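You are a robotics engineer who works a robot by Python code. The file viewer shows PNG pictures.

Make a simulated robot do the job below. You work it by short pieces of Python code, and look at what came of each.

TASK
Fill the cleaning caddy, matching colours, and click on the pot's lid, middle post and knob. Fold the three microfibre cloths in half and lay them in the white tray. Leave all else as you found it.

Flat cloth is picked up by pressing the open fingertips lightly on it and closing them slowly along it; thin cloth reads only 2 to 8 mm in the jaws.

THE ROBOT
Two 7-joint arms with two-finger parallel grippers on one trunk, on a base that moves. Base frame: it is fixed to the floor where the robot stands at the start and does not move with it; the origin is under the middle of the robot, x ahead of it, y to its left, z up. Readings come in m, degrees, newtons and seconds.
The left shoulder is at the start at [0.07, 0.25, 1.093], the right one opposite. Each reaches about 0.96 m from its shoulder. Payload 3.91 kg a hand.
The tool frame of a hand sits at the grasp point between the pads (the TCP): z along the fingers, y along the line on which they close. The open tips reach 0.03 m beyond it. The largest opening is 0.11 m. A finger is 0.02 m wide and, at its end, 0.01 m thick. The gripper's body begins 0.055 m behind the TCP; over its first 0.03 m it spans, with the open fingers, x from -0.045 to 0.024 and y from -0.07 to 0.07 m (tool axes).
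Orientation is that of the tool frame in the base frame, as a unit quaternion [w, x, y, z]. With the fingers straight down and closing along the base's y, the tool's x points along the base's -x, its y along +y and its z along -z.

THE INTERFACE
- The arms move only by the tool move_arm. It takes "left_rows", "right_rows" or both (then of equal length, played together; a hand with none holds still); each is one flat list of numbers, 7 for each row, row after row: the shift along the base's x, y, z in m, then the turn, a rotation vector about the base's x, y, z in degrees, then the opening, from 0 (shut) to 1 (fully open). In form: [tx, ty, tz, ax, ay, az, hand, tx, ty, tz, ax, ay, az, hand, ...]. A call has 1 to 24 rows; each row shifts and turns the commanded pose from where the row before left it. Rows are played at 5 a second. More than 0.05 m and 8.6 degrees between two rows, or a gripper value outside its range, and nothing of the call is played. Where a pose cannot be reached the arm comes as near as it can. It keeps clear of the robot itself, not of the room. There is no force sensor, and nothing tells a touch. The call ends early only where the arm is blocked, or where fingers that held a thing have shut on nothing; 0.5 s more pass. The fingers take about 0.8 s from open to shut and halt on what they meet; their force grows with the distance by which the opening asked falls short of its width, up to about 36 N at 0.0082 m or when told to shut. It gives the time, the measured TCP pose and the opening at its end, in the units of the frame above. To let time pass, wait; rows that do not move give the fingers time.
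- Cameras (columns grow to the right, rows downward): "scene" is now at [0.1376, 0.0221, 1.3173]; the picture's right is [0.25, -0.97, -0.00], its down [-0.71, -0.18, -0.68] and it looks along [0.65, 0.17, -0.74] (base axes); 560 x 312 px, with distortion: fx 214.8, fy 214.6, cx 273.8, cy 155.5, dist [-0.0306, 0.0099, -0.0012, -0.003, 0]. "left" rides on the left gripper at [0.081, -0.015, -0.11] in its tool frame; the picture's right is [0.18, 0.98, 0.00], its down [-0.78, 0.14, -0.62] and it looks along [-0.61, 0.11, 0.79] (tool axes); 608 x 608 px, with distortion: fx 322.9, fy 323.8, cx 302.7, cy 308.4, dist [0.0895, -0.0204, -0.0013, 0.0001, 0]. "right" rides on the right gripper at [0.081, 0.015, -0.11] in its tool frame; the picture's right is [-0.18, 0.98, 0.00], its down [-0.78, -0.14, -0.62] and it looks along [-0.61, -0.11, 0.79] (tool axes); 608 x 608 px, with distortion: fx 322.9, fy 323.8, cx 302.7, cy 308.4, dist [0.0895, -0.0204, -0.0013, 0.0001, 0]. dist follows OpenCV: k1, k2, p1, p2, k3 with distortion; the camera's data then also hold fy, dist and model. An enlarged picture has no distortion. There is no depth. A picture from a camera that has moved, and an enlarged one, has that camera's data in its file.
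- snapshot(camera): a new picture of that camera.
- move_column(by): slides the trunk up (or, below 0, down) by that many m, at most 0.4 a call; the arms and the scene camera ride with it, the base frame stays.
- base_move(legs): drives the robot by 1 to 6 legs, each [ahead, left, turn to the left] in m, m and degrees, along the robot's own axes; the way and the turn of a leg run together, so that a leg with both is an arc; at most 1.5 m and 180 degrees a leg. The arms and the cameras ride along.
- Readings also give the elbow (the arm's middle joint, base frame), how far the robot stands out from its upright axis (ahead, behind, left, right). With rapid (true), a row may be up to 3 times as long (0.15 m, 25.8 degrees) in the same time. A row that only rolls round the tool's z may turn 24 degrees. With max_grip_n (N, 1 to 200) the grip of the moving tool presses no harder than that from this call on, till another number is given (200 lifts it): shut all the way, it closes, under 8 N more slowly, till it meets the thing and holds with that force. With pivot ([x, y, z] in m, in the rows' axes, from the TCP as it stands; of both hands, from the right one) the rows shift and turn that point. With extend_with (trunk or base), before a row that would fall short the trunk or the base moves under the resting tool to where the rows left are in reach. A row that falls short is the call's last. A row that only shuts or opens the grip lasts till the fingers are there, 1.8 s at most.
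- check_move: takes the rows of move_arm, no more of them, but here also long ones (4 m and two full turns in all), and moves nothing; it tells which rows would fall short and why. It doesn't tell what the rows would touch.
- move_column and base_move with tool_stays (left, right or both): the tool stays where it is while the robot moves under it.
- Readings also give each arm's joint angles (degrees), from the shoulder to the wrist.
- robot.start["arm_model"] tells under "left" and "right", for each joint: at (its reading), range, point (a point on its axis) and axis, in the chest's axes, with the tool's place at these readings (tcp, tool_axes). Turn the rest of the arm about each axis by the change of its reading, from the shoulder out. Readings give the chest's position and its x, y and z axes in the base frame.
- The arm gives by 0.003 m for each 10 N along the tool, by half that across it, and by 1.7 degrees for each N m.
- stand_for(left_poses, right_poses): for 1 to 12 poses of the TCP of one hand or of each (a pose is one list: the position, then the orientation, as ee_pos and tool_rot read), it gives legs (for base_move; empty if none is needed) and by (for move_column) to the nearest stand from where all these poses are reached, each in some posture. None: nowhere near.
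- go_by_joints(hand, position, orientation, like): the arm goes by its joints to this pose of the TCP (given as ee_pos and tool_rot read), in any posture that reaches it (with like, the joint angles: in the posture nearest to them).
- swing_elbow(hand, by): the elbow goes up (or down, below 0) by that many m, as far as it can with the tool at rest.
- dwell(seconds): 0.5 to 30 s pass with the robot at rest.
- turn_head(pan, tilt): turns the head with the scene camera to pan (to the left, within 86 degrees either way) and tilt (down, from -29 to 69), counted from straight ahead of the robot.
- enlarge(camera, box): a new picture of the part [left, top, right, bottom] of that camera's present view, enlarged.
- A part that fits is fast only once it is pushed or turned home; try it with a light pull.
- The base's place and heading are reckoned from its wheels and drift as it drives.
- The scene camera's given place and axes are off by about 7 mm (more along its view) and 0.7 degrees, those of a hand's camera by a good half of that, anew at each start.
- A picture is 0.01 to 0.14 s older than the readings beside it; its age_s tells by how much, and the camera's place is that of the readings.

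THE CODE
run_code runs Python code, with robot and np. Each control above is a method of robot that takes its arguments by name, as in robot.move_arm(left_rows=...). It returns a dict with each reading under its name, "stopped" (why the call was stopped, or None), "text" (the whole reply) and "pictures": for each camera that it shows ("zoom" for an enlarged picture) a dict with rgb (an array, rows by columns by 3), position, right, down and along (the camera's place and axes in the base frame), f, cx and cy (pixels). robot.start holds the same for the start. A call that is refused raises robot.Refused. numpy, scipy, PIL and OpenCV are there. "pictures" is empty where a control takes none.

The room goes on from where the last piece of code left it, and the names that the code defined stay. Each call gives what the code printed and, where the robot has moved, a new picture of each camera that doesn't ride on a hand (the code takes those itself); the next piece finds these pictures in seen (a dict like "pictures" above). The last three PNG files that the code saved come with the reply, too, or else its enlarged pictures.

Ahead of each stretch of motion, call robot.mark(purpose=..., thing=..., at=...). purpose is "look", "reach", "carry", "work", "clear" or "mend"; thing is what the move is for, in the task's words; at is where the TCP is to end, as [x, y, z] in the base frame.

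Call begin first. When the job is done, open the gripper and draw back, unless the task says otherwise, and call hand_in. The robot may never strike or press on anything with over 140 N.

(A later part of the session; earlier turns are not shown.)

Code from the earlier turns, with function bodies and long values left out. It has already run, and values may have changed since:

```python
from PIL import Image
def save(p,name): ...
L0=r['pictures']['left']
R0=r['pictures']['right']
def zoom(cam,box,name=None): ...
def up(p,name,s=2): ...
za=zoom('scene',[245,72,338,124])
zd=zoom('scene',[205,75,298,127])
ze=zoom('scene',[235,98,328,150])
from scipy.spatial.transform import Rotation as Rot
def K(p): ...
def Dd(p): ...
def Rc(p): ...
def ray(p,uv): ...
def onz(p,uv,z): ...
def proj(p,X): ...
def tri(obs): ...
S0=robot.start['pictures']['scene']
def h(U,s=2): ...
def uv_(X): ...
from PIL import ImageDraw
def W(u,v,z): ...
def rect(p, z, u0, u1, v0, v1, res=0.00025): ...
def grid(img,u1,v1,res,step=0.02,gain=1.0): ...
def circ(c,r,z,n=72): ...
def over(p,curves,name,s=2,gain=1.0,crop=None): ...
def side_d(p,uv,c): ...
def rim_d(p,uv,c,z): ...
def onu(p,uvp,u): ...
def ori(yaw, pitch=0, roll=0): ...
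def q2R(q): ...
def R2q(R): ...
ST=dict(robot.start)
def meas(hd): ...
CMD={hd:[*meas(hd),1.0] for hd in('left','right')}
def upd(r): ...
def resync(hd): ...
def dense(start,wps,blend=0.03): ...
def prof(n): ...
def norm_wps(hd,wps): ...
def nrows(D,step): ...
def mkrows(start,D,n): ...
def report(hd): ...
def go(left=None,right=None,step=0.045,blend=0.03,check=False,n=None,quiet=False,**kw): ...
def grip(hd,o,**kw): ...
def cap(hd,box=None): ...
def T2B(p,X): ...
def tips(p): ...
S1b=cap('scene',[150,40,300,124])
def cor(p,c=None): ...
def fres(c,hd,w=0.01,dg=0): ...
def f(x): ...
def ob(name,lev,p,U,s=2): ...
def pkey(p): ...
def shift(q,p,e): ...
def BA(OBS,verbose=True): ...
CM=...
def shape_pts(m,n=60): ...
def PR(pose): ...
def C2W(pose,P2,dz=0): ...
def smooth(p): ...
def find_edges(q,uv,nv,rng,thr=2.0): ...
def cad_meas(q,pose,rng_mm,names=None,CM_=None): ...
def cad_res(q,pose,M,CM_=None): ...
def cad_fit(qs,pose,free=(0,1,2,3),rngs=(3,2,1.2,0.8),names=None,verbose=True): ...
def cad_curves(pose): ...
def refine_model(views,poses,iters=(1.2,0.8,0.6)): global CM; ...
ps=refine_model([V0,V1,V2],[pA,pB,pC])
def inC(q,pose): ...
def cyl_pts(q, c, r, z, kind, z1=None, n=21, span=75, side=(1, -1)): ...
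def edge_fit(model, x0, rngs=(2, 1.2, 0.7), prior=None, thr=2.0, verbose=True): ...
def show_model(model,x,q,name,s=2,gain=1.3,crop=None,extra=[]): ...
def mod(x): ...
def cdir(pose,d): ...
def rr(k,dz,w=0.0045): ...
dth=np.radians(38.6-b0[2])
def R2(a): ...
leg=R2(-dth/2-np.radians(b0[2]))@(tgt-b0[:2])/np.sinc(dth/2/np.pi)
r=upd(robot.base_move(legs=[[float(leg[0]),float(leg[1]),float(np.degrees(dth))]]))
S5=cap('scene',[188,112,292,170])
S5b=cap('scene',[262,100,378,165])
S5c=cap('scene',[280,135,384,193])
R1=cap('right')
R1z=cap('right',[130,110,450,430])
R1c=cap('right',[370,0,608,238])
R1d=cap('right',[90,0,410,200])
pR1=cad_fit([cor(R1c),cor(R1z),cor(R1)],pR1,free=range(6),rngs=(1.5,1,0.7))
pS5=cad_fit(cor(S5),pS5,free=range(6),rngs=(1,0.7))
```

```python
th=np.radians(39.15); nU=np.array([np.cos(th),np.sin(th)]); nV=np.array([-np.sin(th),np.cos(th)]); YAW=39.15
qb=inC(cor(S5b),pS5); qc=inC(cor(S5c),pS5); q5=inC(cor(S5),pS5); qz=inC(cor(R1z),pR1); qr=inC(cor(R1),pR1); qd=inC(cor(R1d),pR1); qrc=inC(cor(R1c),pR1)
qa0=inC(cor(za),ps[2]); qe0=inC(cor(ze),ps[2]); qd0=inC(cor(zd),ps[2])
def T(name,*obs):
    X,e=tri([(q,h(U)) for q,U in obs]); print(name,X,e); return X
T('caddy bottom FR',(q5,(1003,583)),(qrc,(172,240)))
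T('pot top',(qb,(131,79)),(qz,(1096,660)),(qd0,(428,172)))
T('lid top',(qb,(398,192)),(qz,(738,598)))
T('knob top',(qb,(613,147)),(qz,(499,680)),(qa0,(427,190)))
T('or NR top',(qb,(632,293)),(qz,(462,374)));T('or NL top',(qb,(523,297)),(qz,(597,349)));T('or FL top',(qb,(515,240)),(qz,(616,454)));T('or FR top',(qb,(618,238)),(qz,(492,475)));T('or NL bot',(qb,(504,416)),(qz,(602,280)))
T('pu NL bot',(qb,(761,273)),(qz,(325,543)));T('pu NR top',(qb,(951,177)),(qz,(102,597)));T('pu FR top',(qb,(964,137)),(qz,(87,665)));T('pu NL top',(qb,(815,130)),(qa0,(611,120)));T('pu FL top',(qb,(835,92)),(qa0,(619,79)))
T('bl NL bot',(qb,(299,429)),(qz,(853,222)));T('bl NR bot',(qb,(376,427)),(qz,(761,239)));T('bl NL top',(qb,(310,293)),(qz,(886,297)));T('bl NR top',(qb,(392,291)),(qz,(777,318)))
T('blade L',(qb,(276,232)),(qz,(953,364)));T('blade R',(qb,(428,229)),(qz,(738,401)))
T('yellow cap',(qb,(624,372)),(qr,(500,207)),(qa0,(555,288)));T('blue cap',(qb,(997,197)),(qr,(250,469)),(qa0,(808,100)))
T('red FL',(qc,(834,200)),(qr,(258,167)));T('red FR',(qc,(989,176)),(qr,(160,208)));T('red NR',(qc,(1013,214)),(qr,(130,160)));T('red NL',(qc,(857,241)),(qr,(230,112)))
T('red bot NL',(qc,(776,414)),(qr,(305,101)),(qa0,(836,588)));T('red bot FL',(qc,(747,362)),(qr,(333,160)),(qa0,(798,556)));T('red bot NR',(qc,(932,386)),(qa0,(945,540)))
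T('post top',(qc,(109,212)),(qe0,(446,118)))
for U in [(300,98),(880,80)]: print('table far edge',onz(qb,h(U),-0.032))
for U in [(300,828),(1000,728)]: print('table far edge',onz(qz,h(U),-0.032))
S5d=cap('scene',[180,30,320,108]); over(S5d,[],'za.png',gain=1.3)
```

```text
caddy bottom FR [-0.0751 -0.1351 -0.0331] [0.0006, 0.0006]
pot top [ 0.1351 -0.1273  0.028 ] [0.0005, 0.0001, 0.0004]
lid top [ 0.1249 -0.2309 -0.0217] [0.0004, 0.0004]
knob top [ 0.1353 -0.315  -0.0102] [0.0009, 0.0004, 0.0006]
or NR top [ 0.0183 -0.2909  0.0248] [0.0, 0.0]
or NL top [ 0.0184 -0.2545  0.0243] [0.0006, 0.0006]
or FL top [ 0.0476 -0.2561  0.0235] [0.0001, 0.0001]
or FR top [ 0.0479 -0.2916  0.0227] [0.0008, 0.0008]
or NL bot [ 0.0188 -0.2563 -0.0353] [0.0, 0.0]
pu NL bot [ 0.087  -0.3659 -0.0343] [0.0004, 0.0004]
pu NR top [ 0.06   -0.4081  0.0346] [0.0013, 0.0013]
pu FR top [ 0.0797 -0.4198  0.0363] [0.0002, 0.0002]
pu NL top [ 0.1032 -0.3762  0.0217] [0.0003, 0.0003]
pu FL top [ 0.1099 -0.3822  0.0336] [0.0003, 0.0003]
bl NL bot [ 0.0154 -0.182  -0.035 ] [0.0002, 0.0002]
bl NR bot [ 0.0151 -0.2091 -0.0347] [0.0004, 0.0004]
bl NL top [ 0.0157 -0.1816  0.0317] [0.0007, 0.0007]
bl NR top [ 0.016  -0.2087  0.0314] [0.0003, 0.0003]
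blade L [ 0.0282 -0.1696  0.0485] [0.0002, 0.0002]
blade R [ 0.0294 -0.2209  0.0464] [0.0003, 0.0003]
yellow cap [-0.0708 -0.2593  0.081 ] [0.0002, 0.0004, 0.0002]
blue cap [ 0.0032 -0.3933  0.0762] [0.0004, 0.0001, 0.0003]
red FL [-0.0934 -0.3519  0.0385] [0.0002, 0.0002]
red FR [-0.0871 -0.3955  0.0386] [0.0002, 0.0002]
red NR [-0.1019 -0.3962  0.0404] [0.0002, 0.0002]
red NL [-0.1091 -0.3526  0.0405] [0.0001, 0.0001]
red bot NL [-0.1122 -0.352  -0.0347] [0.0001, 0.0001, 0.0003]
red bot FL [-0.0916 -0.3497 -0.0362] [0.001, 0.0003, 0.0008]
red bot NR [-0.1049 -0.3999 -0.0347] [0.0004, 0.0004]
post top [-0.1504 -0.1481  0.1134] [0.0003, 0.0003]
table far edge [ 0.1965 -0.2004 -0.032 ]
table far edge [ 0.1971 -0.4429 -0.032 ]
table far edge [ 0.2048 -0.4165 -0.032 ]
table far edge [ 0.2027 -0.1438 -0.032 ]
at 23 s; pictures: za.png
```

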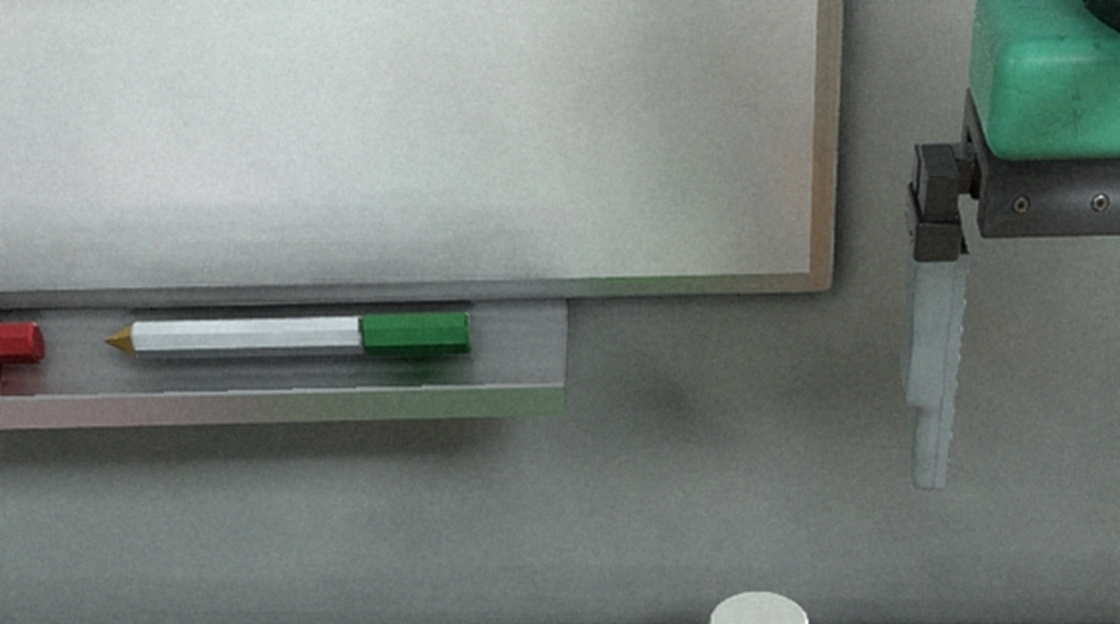

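```python
q5d=inC(cor(S5d),pS5); q1b=inC(cor(S1b),ps[2])
T('ledge front top R',(q5d,(564,383)),(q1b,(506,191)));T('ledge front bot R',(q5d,(564,415)),(q1b,(509,213)));T('ledge back R',(q5d,(566,298)),(q1b,(472,141)));T('board corner',(q5d,(830,290)),(q1b,(665,102)))
ZT=-0.034
def rev_fit(name,qs,x0,parts,**kw):
    # x = cx, cy, then free numbers; parts: function(x,q)->list of (r,z,kind,z1)
    def mod(x): return [(q,*cyl_pts(q,x,*pt)) for q in qs for pt in parts(x,q)]
    print(name,end=' '); x=edge_fit(mod,x0,**kw); return x,mod
xp,mp=rev_fit('pot',[qb,qz,qd0],[0.135,-0.1273,0.0237,0.022,0.028,ZT],lambda x,q:[(x[2],x[5],'near'),(x[2],x[5]+0.01,'side',x[4]-0.02),(x[3],x[4],'far')])
xl,ml=rev_fit('lid',[qb,qz],[0.125,-0.231,0.0245,-0.0217,ZT],lambda x,q:[(x[2],x[3],'far'),(x[2],x[4],'near')] if q is qz else [(x[2],x[3],'far'),(x[2],x[4]+0.002,'side',x[3]-0.002)])
xk,mk=rev_fit('knob',[qb,qz],[0.135,-0.315,0.018,-0.011,0.0125,ZT],lambda x,q:[(x[2],x[3],'far'),(x[4],x[5],'near',None,15,55)])
xy,my=rev_fit('yellow',[qc,qa0],[-0.0708,-0.2593,0.021,ZT,0.012,0.081],lambda x,q:[(x[2],x[3],'near'),(x[2],x[3]+0.005,'side',0.04),(x[4],x[5],'far')])
xb,mb=rev_fit('blue',[qb,qa0,qz],[0.0032,-0.3933,0.018,ZT,0.0105,0.076],lambda x,q:[(x[2],x[3],'near'),(x[2],x[3]+0.005,'side',0.035),(x[4],x[5],'far')])
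xs,ms=rev_fit('post',[qc,qe0],[-0.1504,-0.1481,0.007,0.1134,0.012,ZT],lambda x,q:[(x[2],x[3],'far'),(x[2],0.01,'side',0.10),(x[4],x[5]+0.004,'side',x[5]+0.022),(x[4],x[5],'near')])
def allm(x): return mp(xp)+ml(xl)+mk(xk)+my(xy)+mb(xb)+ms(xs)
show_model(allm,0,qb,'za.png'); show_model(allm,0,qc,'zb.png'); show_model(allm,0,qz,'zc.png')
```

```text
ledge front top R [ 0.1313 -0.0507  0.1487] [0.0009, 0.0009]
ledge front bot R [ 0.1258 -0.0496  0.1392] [0.0001, 0.0001]
ledge back R [ 0.2017 -0.0494  0.1459] [0.0008, 0.0008]
board corner [ 0.2099 -0.1599  0.1434] [0.0004, 0.0004]
pot fit [ 0.1374 -0.1264  0.0243  0.0217  0.0273 -0.0334] n 144 of 186 med mm 0.072
lid fit [ 0.1288 -0.2315  0.0255 -0.0237 -0.0374] n 83 of 83 med mm 0.132
knob fit [ 0.1359 -0.3154 -0.1314 -0.9928  0.0133 -0.0368] n 30 of 72 med mm 0.063
yellow fit [-0.0706 -0.2594  0.0212 -0.0328  0.0122  0.0817] n 104 of 124 med mm 0.091
blue fit [ 0.0043 -0.3941  0.0176 -0.0356  0.0097  0.0766] n 124 of 186 med mm 0.155
post fit [-0.1514 -0.1478  0.0069  0.1136  0.0118 -0.0346] n 143 of 164 med mm 0.105
at 23 s; pictures: za.png, zb.png, zc.png
```

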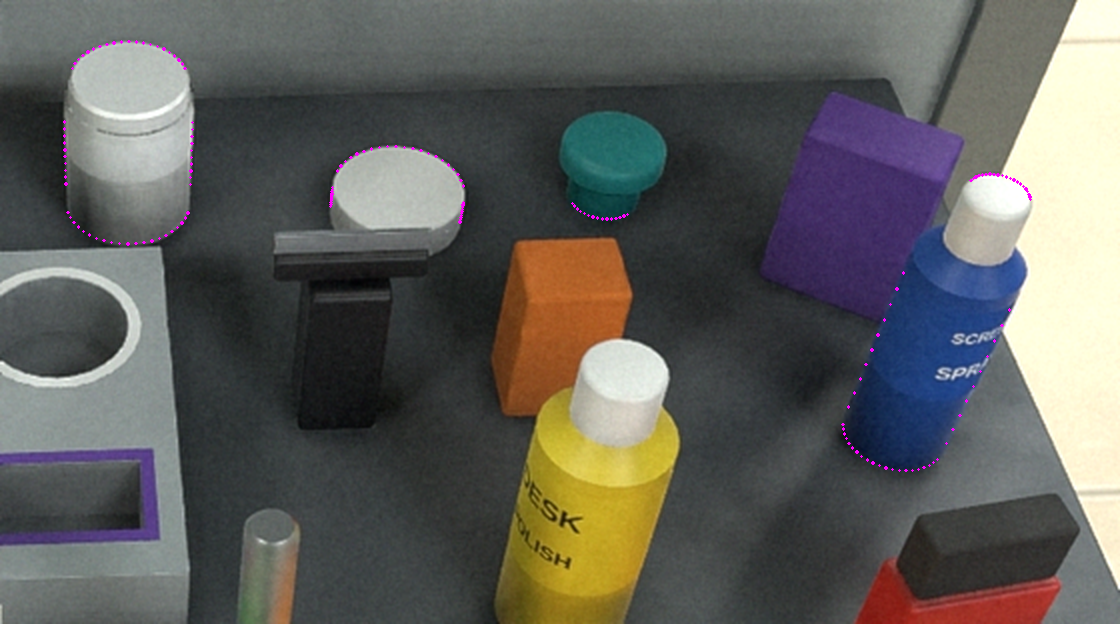

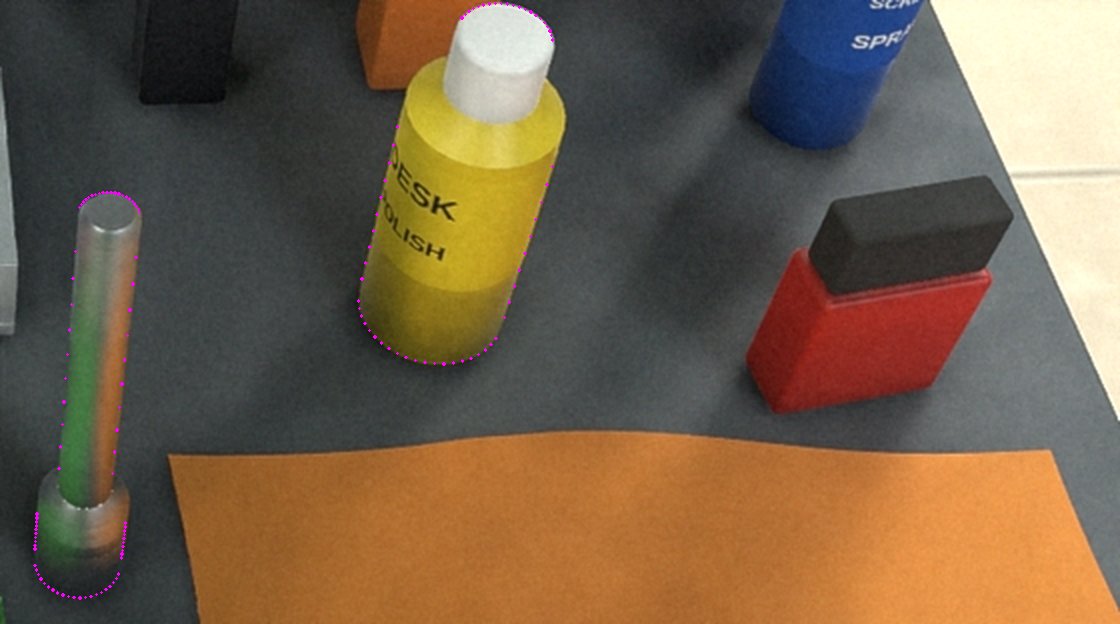

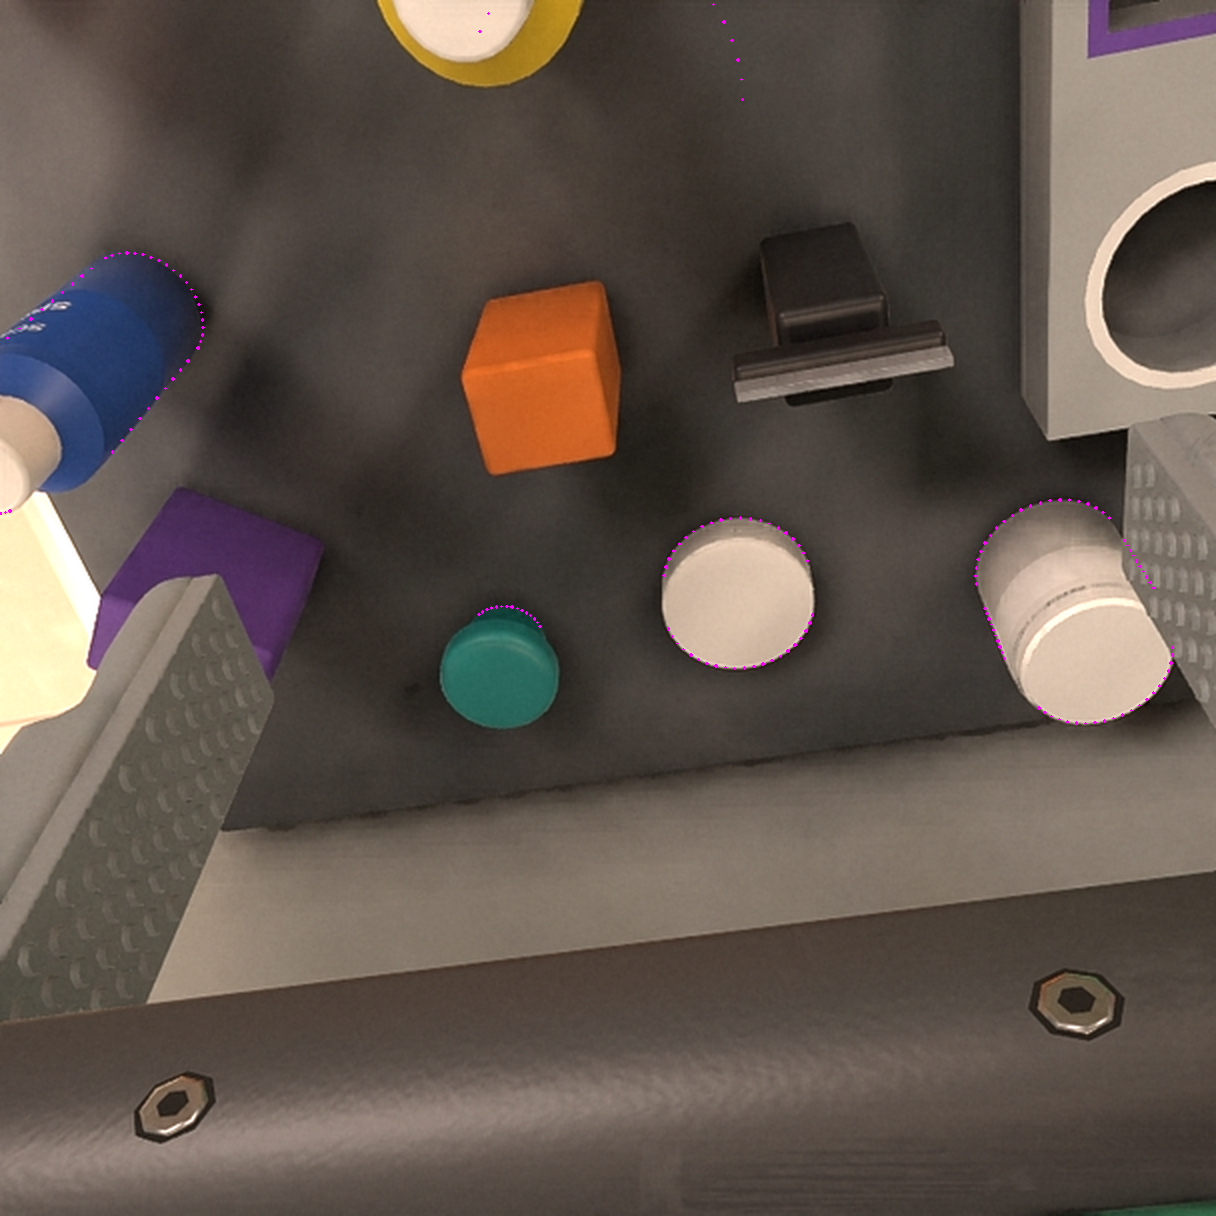

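```python
def boxc(lo,hi):
    c=np.array([[x,y,z] for x in(lo[0],hi[0]) for y in(lo[1],hi[1]) for z in(lo[2],hi[2])])
    return [c[[0,1,3,2,0,4,5,7,6,4]],c[[1,5]],c[[3,7]],c[[2,6]]]
def gboxes(gap):
    g=gap/2; B=[((-0.022,-0.062,-0.08),(0.024,0.062,-0.055)),((-0.045,-0.062,-0.118),(0.024,0.062,-0.075)),((0.066,-0.035,-0.14),(0.108,0.035,-0.095))]
    for s in(1,-1):
        ys=sorted([s*g,s*(g+0.010)]); B.append(((-0.01,ys[0],0.008),(0.01,ys[1],0.03)))
        ys=sorted([s*g,s*(g+0.018)]); B.append(((-0.011,ys[0],-0.045),(0.011,ys[1],0.008)))
        ys=sorted([s*g,s*(g+0.02)]); B.append(((-0.015,ys[0],-0.08),(0.015,ys[1],-0.045)))
    return B
def gcurves(tcp,R,gap):
    cs=[c@R.T+tcp for lo,hi in gboxes(gap) for c in boxc(lo,hi)]
    for z in(-0.12,-0.16): cs.append(circ([0,0],0.042,z)@R.T+tcp)
    return cs
S6=cap('scene',[255,0,415,95]); over(cor(S6),gcurves(*meas('right'),0.11),'za.png',gain=1.3)
S7=cap('scene',[0,0,170,95]); over(cor(S7),gcurves(*meas('left'),0.065),'zb.png',gain=1.3)
over(cor(S0),gcurves(R0['tcp'],R0['R'],0.11)+gcurves(L0['tcp'],L0['R'],0.11),'zc.png',s=4,crop=(550,0,1950,560),gain=1.3)
```

```text
at 23 s; pictures: za.png, zb.png, zc.png
```

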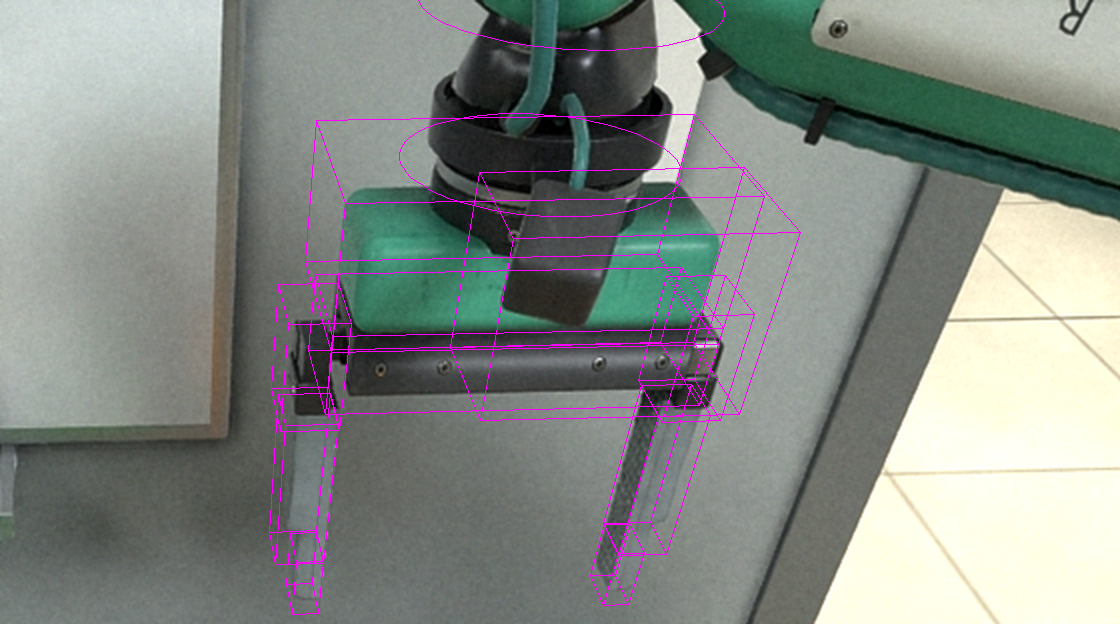

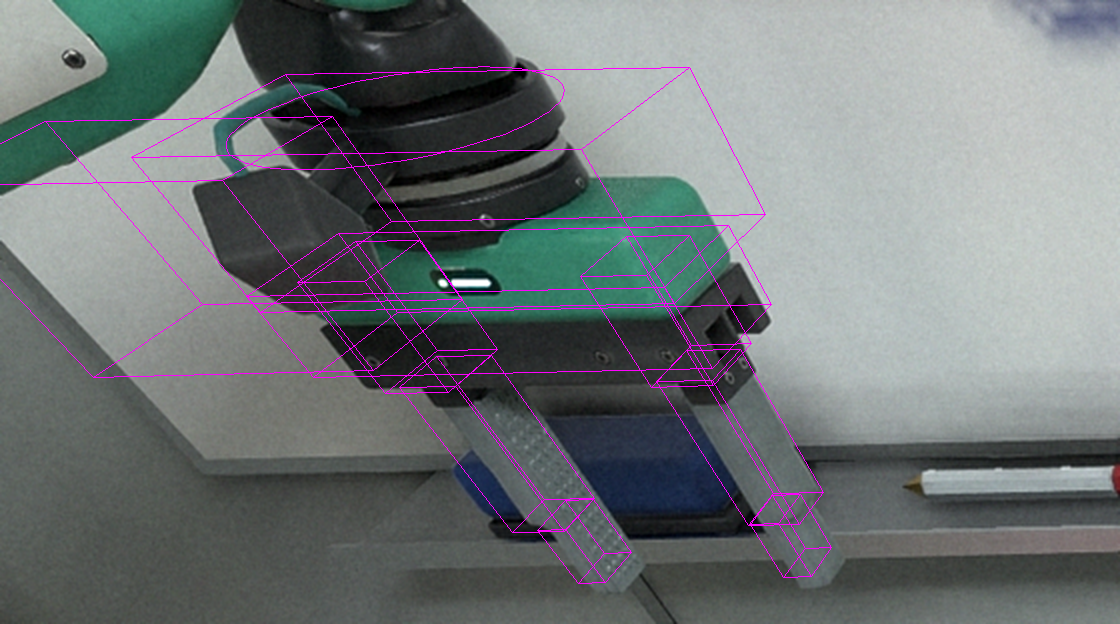

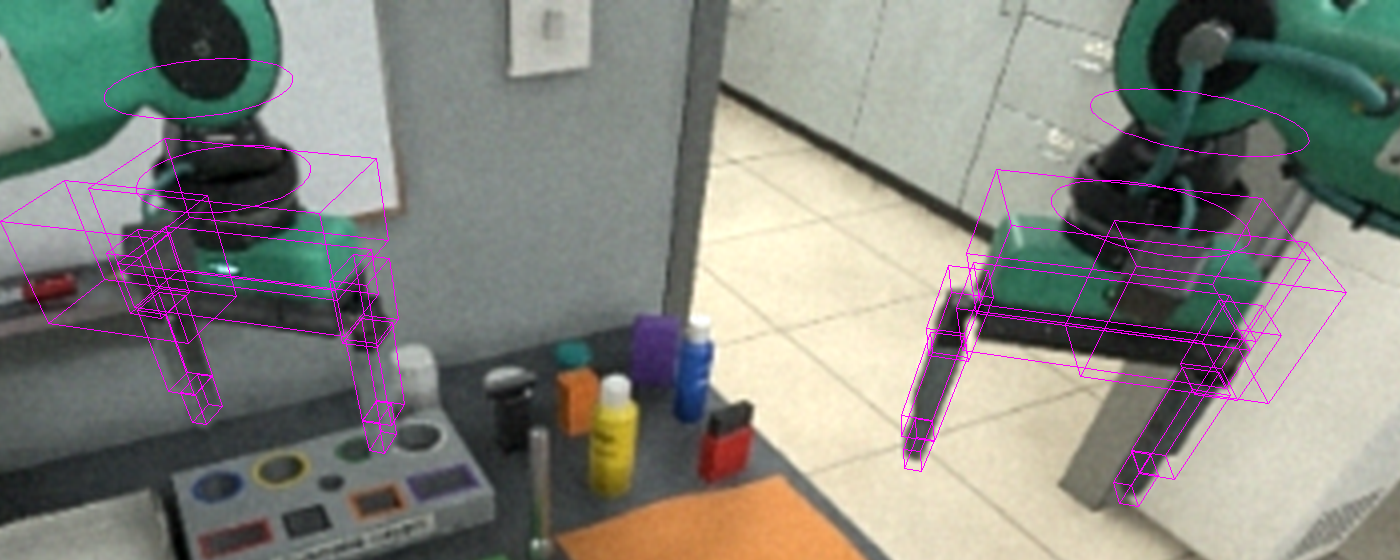

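```python
def gpts(gap,hd='right'):
    g=gap/2; cy=0.015 if hd=='right' else -0.015
    B=[((-0.045,-0.06,-0.102),(0.024,0.06,-0.055)),((0.066,cy-0.016,-0.14),(0.108,cy+0.016,-0.095)),((0.02,cy-0.02,-0.145),(0.08,cy+0.02,-0.115))]
    for s in(1,-1):
        ys=sorted([s*g,s*(g+0.010)]); B.append(((-0.01,ys[0],0.012),(0.01,ys[1],0.03)))
        ys=sorted([s*g,s*(g+0.016)]); B.append(((-0.011,ys[0],-0.045),(0.011,ys[1],0.012)))
        ys=sorted([s*g,s*(g+0.016)]); B.append(((-0.015,ys[0],-0.075),(0.015,ys[1],-0.045)))
    Pn=[]
    for lo,hi in B:
        ax=[np.linspace(l,h_,max(int((h_-l)/0.005)+1,2)) for l,h_ in zip(lo,hi)]; Gd=np.stack(np.meshgrid(*ax),-1).reshape(-1,3)
        Pn.append(Gd[(np.isclose(Gd,lo)|np.isclose(Gd,hi)).any(1)])
    for z in np.arange(-0.10,-0.24,-0.01): Pn.append(circ([0,0],0.038 if z>-0.15 else 0.052,z,24))
    return np.vstack(Pn)
def ocyl(c,r,z0,z1): return ('c',np.array(c[:2]),r,z0,z1)
def obox(c,ha,hb,z0,z1,yaw=0): return ('b',np.array(c[:2]),np.array([ha,hb]),z0,z1,np.radians(yaw))
IT={'pot':dict(c=[0.137,-0.1265],parts=[('c',0.0243,0,0.053),('c',0.022,0.053,0.061)],well='white'),
'yellow':dict(c=[-0.0706,-0.2594],parts=[('c',0.0212,0,0.095),('c',0.0122,0.095,0.116)]),
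'blue':dict(c=[0.004,-0.394],parts=[('c',0.0176,0,0.091),('c',0.010,0.091,0.111)]),
'green':dict(c=list(CM['green'][1:3]),z=-0.0266,parts=[('c',0.0152,0,0.075),('c',0.009,0.075,0.096)]),
'orange':dict(c=[0.033,-0.273],parts=[('b',0.015,0.018,0,0.058)]),
'black':dict(c=[0.0285,-0.1955],parts=[('b',0.0133,0.014,0,0.066),('b',0.005,0.026,0.066,0.082)]),
'purple':dict(c=[0.085,-0.393],yaw=-30,parts=[('b',0.014,0.025,0,0.069)]),
'red':dict(c=[-0.098,-0.375],yaw=8,parts=[('b',0.0107,0.0247,0,0.055),('b',0.008,0.022,0.055,0.074)]),
'lid':dict(c=[0.128,-0.2313],parts=[('c',0.0255,0,0.012)]),
'knob':dict(c=[0.136,-0.315],parts=[('c',0.013,0,0.014),('c',0.019,0.014,0.024)]),
'post':dict(c=[-0.1514,-0.1478],parts=[('c',0.012,0,0.03),('c',0.007,0.03,0.148)])}
FIX={'caddy':[obox([0,0],0.0754,0.1354,ZT,0)],'table':[obox([-0.1,-0.0],0.3,0.45,-0.06,ZT)],'wall':[obox([0.25,0.3],0.045,0.8,-0.8,1)],'board':[obox([0.22,0.25],0.027,0.41,0.14,1)],'ledge':[obox([0.166,0.25],0.04,0.3,0.139,0.168)]}
def prims(k,c=None,z=None,yaw=None):
    it=IT[k]; c=it['c'] if c is None else c; z=it.get('z',ZT) if z is None else z; yaw=it.get('yaw',0) if yaw is None else yaw
    return [ocyl(c,p[1],z+p[2],z+p[3]) if p[0]=='c' else obox(c,p[1],p[2],z+p[3],z+p[4],yaw) for p in it['parts']]
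def pdist(o,Pn):
    dz=np.maximum(o[3]-Pn[:,2],Pn[:,2]-o[4]); d=Pn[:,:2]-o[1]
    if o[0]=='c': q=np.c_[np.linalg.norm(d,axis=1)-o[2],dz]
    else: q=np.c_[np.abs(d@R2(o[5]))-o[2],dz]
    return (np.linalg.norm(np.maximum(q,0),axis=1)+np.minimum(q.max(1),0)).min()
def itempts(k):
    Pn=[]
    for p in IT[k]['parts']:
        for z in np.linspace(p[-2],p[-1],5):
            Pn.append(circ([0,0],p[1],z,24) if p[0]=='c' else np.array([[a*p[1],b*p[2],z] for a in(-1,0,1) for b in(-1,0,1)]))
    return np.vstack(Pn)
CP=np.r_[pR1[:4],0,0]
def toC(X): return (np.array(X)-CP[:3])@PR(CP)
def toW(a,b=None,z=None): X=np.array(a if b is None else [a,b,z],float); return X@PR(CP).T+CP[:3]
def O(yaw=0,pitch=0): return ori(np.degrees(CP[3])+yaw,pitch)
HELD={}
def clear_pose(p,R,gap,skip=(),held=None,hd='right'):
    Pn=gpts(gap,hd); out={}
    Pc=toC(Pn@R.T+p); Ph=toC(held@R.T+p) if held is not None else None
    for k,os_ in list(FIX.items())+[(k,prims(k)) for k in IT]:
        if k in skip: continue
        out[k]=min(pdist(o,Pc) for o in os_)
        if Ph is not None: out['held-'+k]=min(pdist(o,Ph) for o in os_)
    return out
def clear_path(wps,skip=(),held=None,hd='right',blend=0.03,start=None,gap=None):
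    st=start or CMD[hd]; sv=CMD[hd]; CMD[hd]=st; w=norm_wps(hd,wps); CMD[hd]=sv; pts,rots,ops=dense(st,w,blend); best={}
    for i in list(range(0,len(pts),12))+[len(pts)-1]:
        for k,v in clear_pose(pts[i],rots[i],gap or ops[i]*0.11,skip,held,hd).items(): best[k]=min(best.get(k,9),v)
    print('clear mm:',{k:int(round(v*1000)) for k,v in sorted(best.items(),key=lambda t:t[1])[:6]})
def tcp_for(k,R,hz,zt_=0.0,c=None,z=None):
    it=IT[k]; c=it['c'] if c is None else c; z=it.get('z',ZT) if z is None else z
    return toW(c[0],c[1],z+hz)-R[:,2]*zt_
for yaw,pit in[(0,0),(0,10),(15,10),(20,12),(30,15)]:
    R=O(yaw,pit); p=tcp_for('pot',R,0.046,0.018); print(yaw,pit,end=' '); clear_path([(p,R,0.68)],skip=['pot'],start=[p+[0,0,0.05],R,0.68])
for yaw,pit in[(20,12),(35,12),(45,12)]:
    R=O(yaw,pit); p=tcp_for('pot',R,0.046,0.018,CM['white'][1:3],-0.0266); print('well',yaw,pit,end=' '); clear_path([(p,R,0.53)],skip=['pot'],start=[p+[0,0,0.05],R,0.53])
```

```text
0 0 clear mm: {'board': 4, 'wall': 16, 'ledge': 17, 'table': 34, 'lid': 39, 'caddy': 52}
0 10 clear mm: {'ledge': 17, 'board': 24, 'table': 32, 'wall': 36, 'lid': 38, 'caddy': 52}
15 10 clear mm: {'ledge': 10, 'board': 14, 'wall': 22, 'table': 32, 'lid': 39, 'caddy': 40}
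20 12 clear mm: {'ledge': 10, 'board': 12, 'wall': 20, 'table': 32, 'caddy': 36, 'lid': 41}
30 15 clear mm: {'board': 7, 'ledge': 12, 'wall': 17, 'caddy': 29, 'table': 32, 'black': 45}
well 20 12 clear mm: {'green': 3, 'caddy': 6, 'black': 25, 'table': 40, 'post': 55, 'ledge': 71}
well 35 12 clear mm: {'caddy': 6, 'green': 12, 'black': 29, 'table': 40, 'post': 55, 'ledge': 71}
well 45 12 clear mm: {'caddy': 6, 'green': 18, 'black': 36, 'table': 40, 'yellow': 66, 'ledge': 67}
at 23 s; pictures: none, as the robot has not moved
```

```python
R=O(0,12); pg=tcp_for('pot',R,0.046,0.018); pre=pg-R[:,2]*0.045
wps=[(pre-R[:,2]*0.05+toW(-0.02,-0.02,0)-toW(0,0,0),R,0.75),(pre,R,0.68)]
clear_path(wps+[(pg,)],skip=['pot']); clear_path(wps)
robot.mark(purpose='reach',thing='white pot',at=pg.tolist())
go(right=wps)
def look(hd='right',pose=None,box=(190,150,410,370),free=(0,1,2,3),rngs=(5,3,2,1,0.7),names=None):
    A=cap(hd); B=cap(hd,list(box)); pose=cad_fit([cor(A),cor(B)],CP if pose is None else pose,free=free,rngs=rngs,names=names)
    return A,B,pose
A,B,pz=look(); pz=cad_fit([cor(A),cor(B)],pz,free=range(6),rngs=(1,0.7))
qB=inC(cor(B),pz); qA=inC(cor(A),pz)
x,m=rev_fit('pot',[qB],[0.137,-0.1265,0.0243,0.0217,0.0273,ZT],lambda x,q:[(x[2],x[5],'near'),(x[2],x[5]+0.005,'side',x[4]-0.015),(x[3],x[4],'far')],prior=lambda x:[(x[5]-ZT)/0.0002,(x[4]-0.0273)/0.001])
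show_model(m,x,qB,'za.png',gain=1.1); over(cor(A),cad_curves(pz),'zb.png',gain=1.1); print(ST['right_joint angles'],ST['right_elbow'])
```

```text
clear mm: {'ledge': 16, 'table': 32, 'board': 36, 'lid': 38, 'wall': 39, 'caddy': 52}
clear mm: {'ledge': 16, 'pot': 24, 'board': 37, 'wall': 49, 'caddy': 62, 'green': 68}
right at [0.878  0.3682 0.8734] uv [ 0.9133 -0.2688] err mm [-0.3 -2.1  1.2] deg [-0.06 -0.21  0.04] gap 0.0738 t 26.2
Traceback (most recent call last):
  File "code34", line 8, in look
    A=cap(hd); B=cap(hd,list(box)); pose=cad_fit([cor(A),cor(B)],CP if pose is None else pose,free=free,rngs=rngs,names=names)
                                         ~~~~~~~^^^^^^^^^^^^^^^^^^^^^^^^^^^^^^^^^^^^^^^^^^^^^^^^^^^^^^^^^^^^^^^^^^^^^^^^^^^^^^
  File "code18", line 52, in cad_fit
    s=least_squares(fr,np.zeros(len(free)),x_scale=0.001,loss='cauchy',f_scale=0.5*max(rg,1)); pose[free]+=s.x
  File "code18", line 51, in fr
    p=pose.copy(); p[free]+=x; return np.concatenate([cad_res(q,p,M) for q,M in zip(qs,Ms)])
                                                      ~~~~~~~^^^^^^^
  File "code18", line 45, in cad_res
    return np.concatenate(R)
           ~~~~~~~~~~~~~~^^^
ValueError: need at least one array to concatenate
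at 26 s; pictures: scene, 080_zoom.png
```

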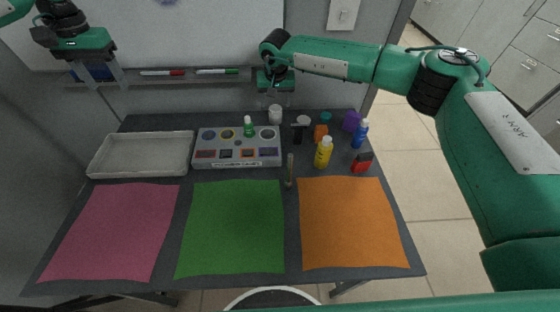

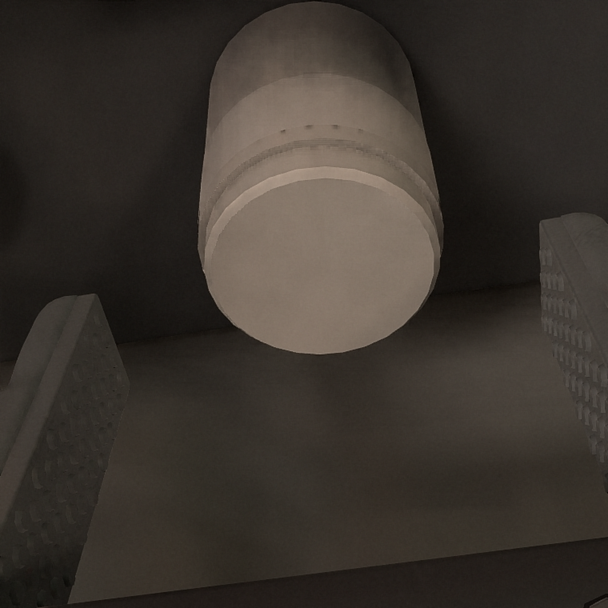

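```python
def cad_res(q,pose,M,CM_=None):
    CM_=CM_ or CM; R=[np.zeros(0)]
    for k,(e,nv,ok,sc) in M.items():
        if ok.sum()==0: continue
        P2,N=shape_pts(CM_[k],120 if k=='out' else 60); R.append(((proj(q,C2W(pose,P2[ok]))-e[ok])*nv[ok]).sum(1))
    return np.concatenate(R)
A=cap('right'); B=cap('right',[180,120,440,380]); A2=cap('right',[200,0,520,150])
pz=cad_fit([cor(A),cor(A2)],CP,rngs=(5,3,2,1,0.7))
qB=inC(cor(B),pz); qA=inC(cor(A),pz)
x,m=rev_fit('pot',[qB],[0.137,-0.1265,0.0243,0.0217,0.0273,ZT],lambda x,q:[(x[2],x[5],'near'),(x[2],x[5]+0.005,'side',x[4]-0.015),(x[3],x[4],'far')],prior=lambda x:[(x[5]-ZT)/0.0002,(x[4]-0.0273)/0.001],rngs=(3,2,1,0.7))
show_model(m,x,qB,'za.png',gain=1.8,extra=[(t-pz[:3])@PR(pz) for t in tips(B)]); over(cor(A),cad_curves(pz),'zb.png',gain=1.5); print(ST['right_joint angles'],ST['right_elbow'])
```

```text
caddy [ 0.7892 -0.1428  0.7997] yaw 39.18 tilt [0. 0.] n 73 med 0.16
pot fit [ 0.1376 -0.1264  0.0242  0.0211  0.0272 -0.034 ] n 63 of 62 med mm 0.057
[91.5, 13.5, -97.4, 68.6, -96.5, 77.1, -123.4] [0.8511, -0.0289, 1.1]
at 26 s; pictures: za.png, zb.png
```

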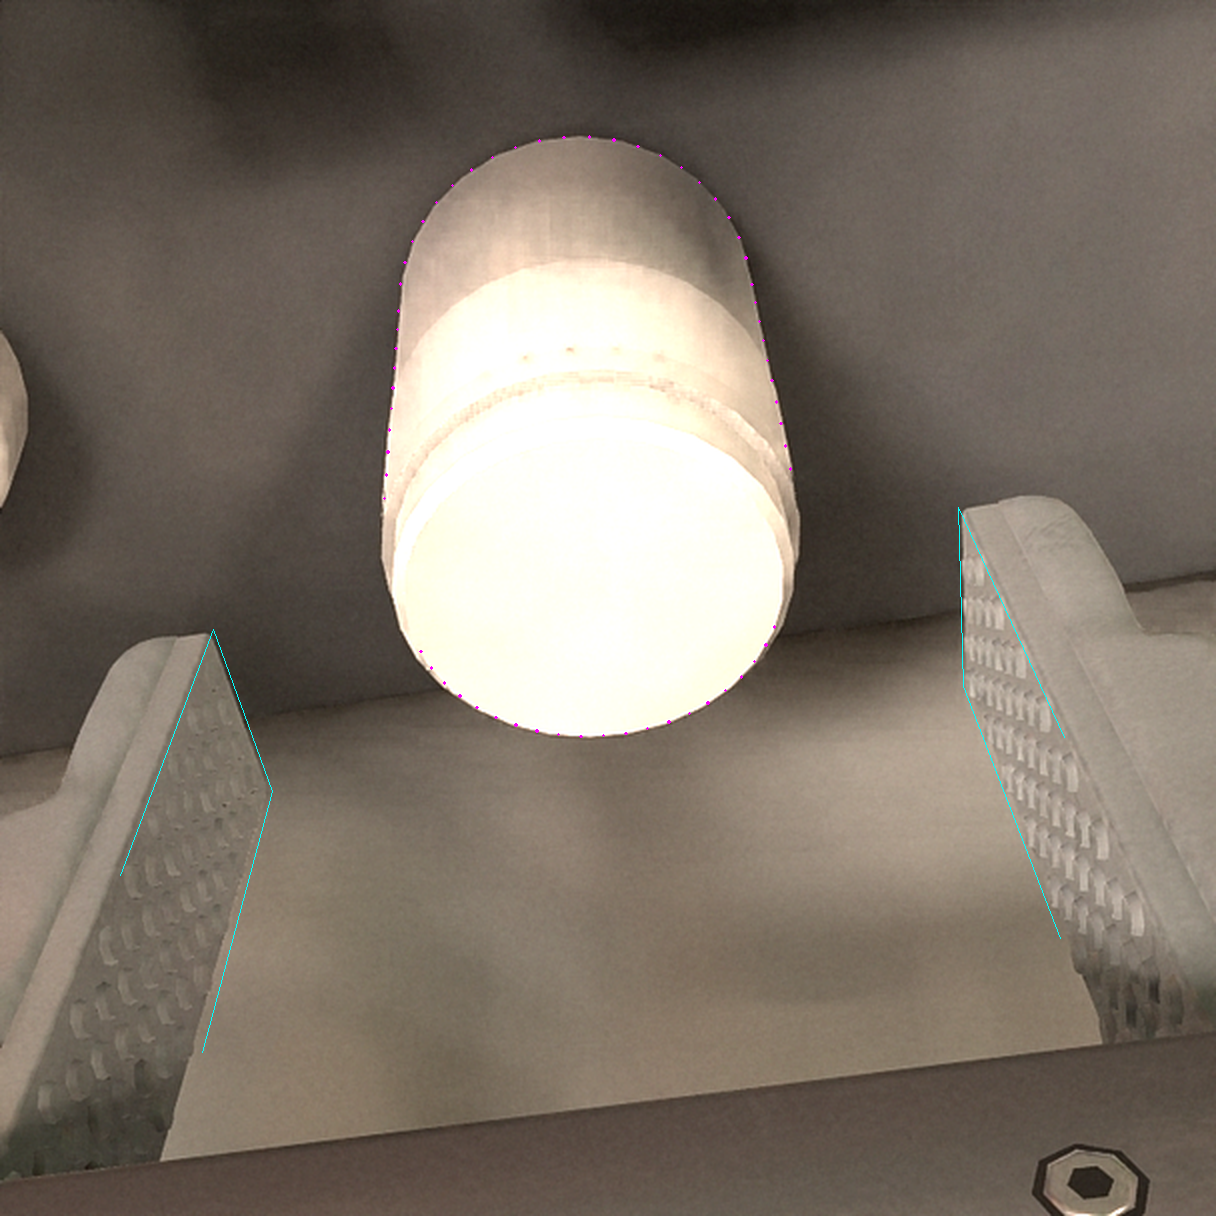

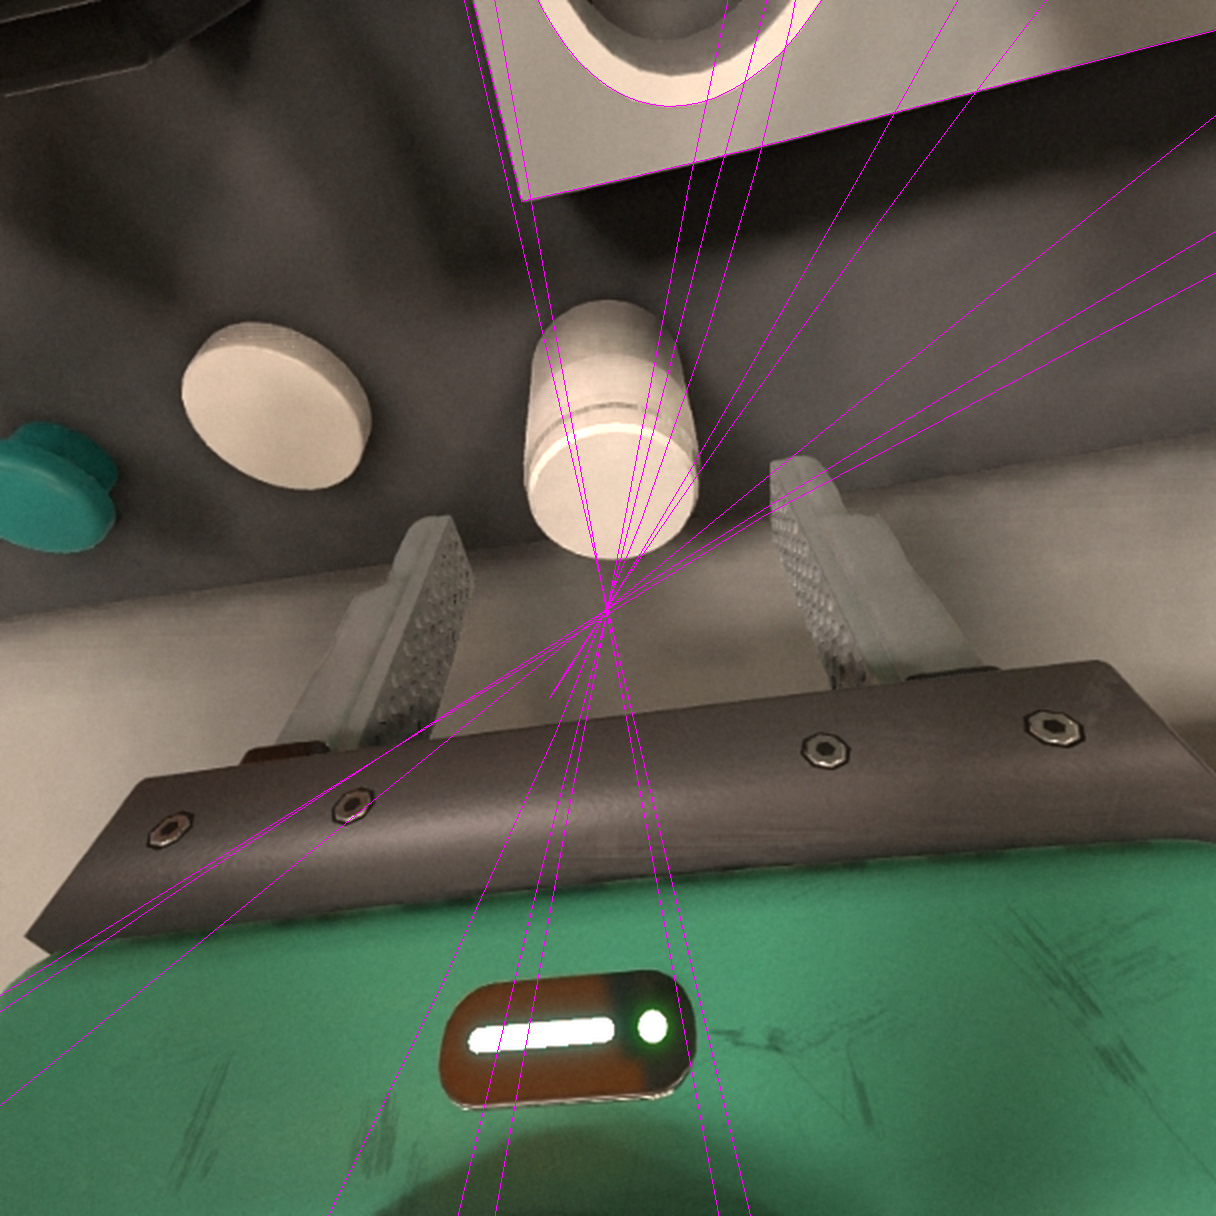

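```python
def over(p,curves,name,s=2,gain=1.0,crop=None):
    im=Image.fromarray(np.clip(p['rgb'].astype(float)*gain,0,255).astype(np.uint8)); im=im.resize((im.width*s,im.height*s),Image.LANCZOS); d=ImageDraw.Draw(im)
    for c in curves:
        c=np.array(c,float).reshape(-1,3); Xc=(c-p['position'])@Rc(p); ok=(Xc[:,2]>0.02)&(np.linalg.norm(Xc[:,:2],axis=1)<1.6*Xc[:,2])
        q=(proj(p,c)+0.5)*s-0.5
        if len(q)==1: x,y=q[0]; d.line([(x-6,y),(x+6,y)],fill=(255,0,255)); d.line([(x,y-6),(x,y+6)],fill=(255,0,255))
        for i in range(len(q)-1):
            if ok[i] and ok[i+1]: d.line([tuple(q[i]),tuple(q[i+1])],fill=(255,0,255),width=1)
    if crop: im=im.crop(crop)
    if name: im.save(name)
    return im
def rel(target,pic): return CMD[pic['hd']][0]+np.array(target)-pic['tcp']
def loc(pose,X): return np.array(X)@PR(pose).T+pose[:3]
IT['pot']['c']=list(x[:2])
tg=rel(loc(pz,[x[0],x[1],ZT+0.046])-R[:,2]*0.018,A); print((tg-pg)*1000)
go(right=[(tg,R,0.62)],step=0.025)
grip('right',0.0,max_grip_n=25)
Bp=cap('right',[180,120,440,380]); Ap=cap('right'); over(Bp,[],'za.png',gain=1.4)
```

```text
[ 0.5578 -0.0564 -0.0566]
right at [0.8858 0.3748 0.8295] uv [ 0.9236 -0.2686] err mm [-0.3 -1.3  1.4] deg [ 0.01 -0.06  0.05] gap 0.068 t 26.9
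right at [0.8855 0.3735 0.8298] uv [ 0.9225 -0.2694] err mm [-0.6 -2.6  1.7] deg [0.22 0.   0.22] gap 0.0466 t 28.3
at 28 s; pictures: scene, za.png
```

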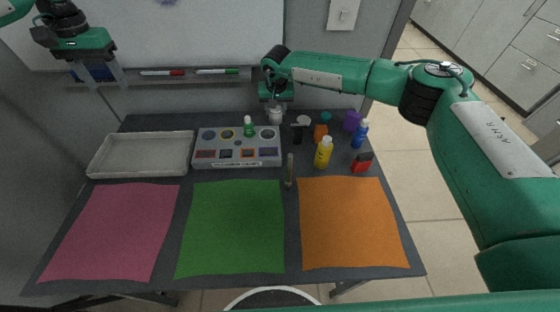

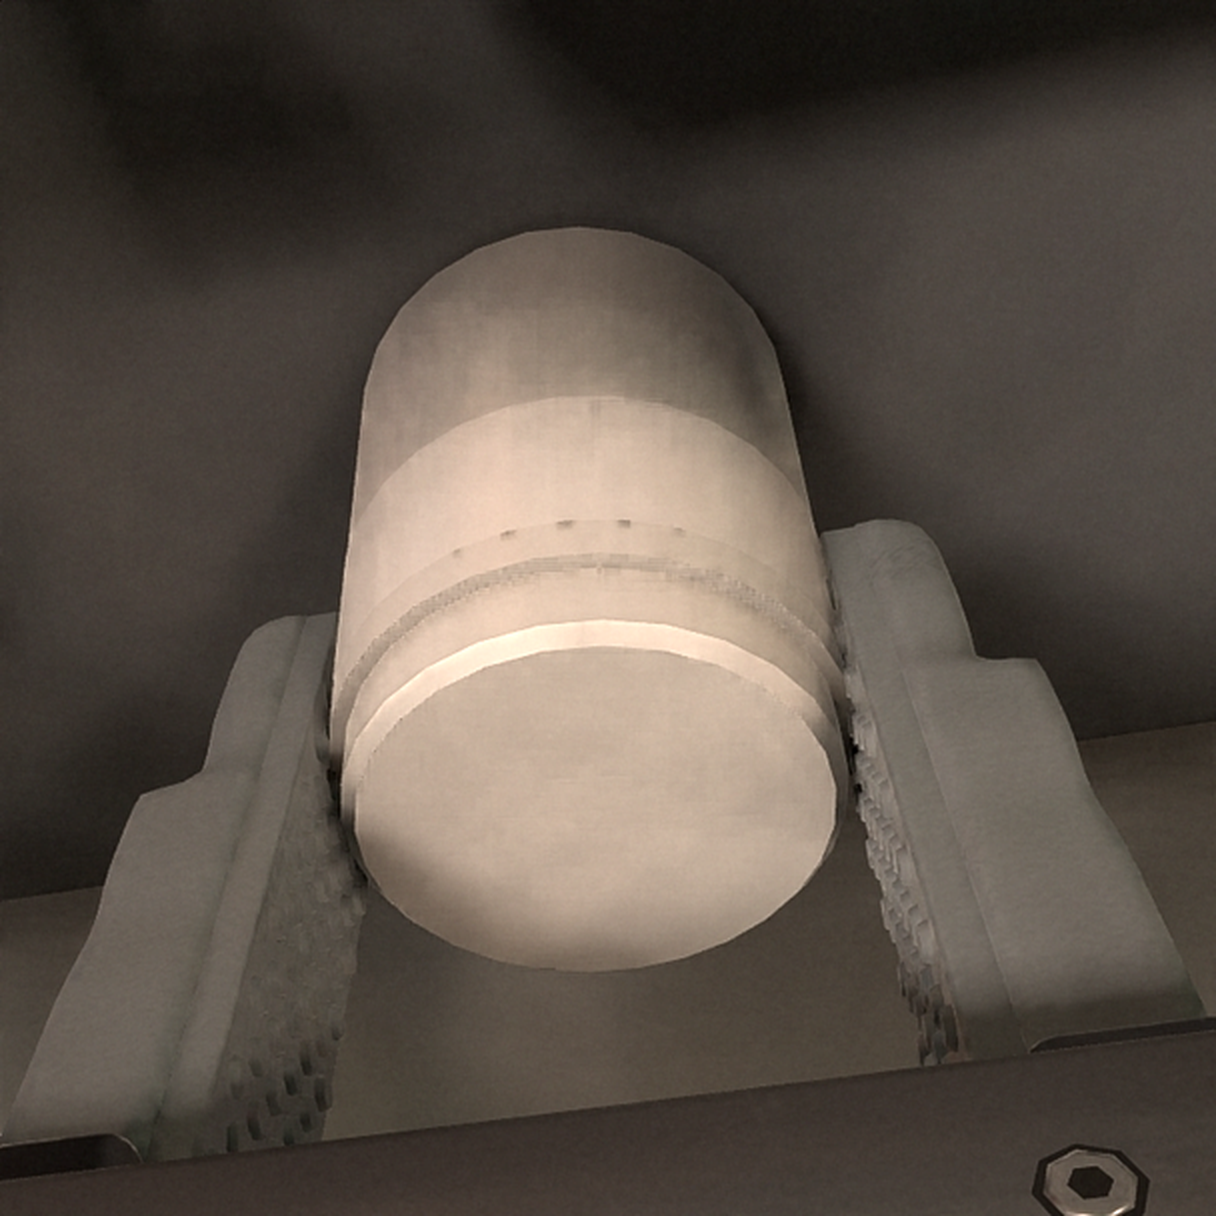

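```python
def hold(k,hd,base_world,yaw=0):
    # item's foot centre in the tool frame, item upright
    p,R_=CMD[hd][0],CMD[hd][1]; Ri=Rot.from_euler('z',np.degrees(CP[3])+yaw,degrees=True).as_matrix()
    HELD[hd]=dict(k=k,off=R_.T@(base_world-p),Ri=R_.T@Ri); HELD[hd]['pts']=itempts(k)@HELD[hd]['Ri'].T+HELD[hd]['off']
def tcp_hold(hd,R_,a,b,z): return toW(a,b,z)-R_@HELD[hd]['off']
hold('pot','right',tg+R[:,2]*0.018-[0,0,0.046])
Rw=O(40,12); wa,wb=CM['white'][1:3]; hv=tcp_hold('right',Rw,wa,wb,0.010)
wps=[(tcp_hold('right',R,0.133,-0.1265,0.018),R),(tcp_hold('right',O(12,12),0.085,-0.115,0.022),O(12,12)),(hv+[0,0,0.008],Rw),(hv,Rw)]
clear_path(wps,skip=['pot'],held=HELD['right']['pts'],gap=0.047,blend=0.015)
r=go(right=wps,check=True)
```

```text
clear mm: {'held-table': 0, 'ledge': 7, 'held-caddy': 10, 'green': 16, 'held-green': 21, 'board': 31}
9 rows: every row is in reach
at 28 s; pictures: scene
```

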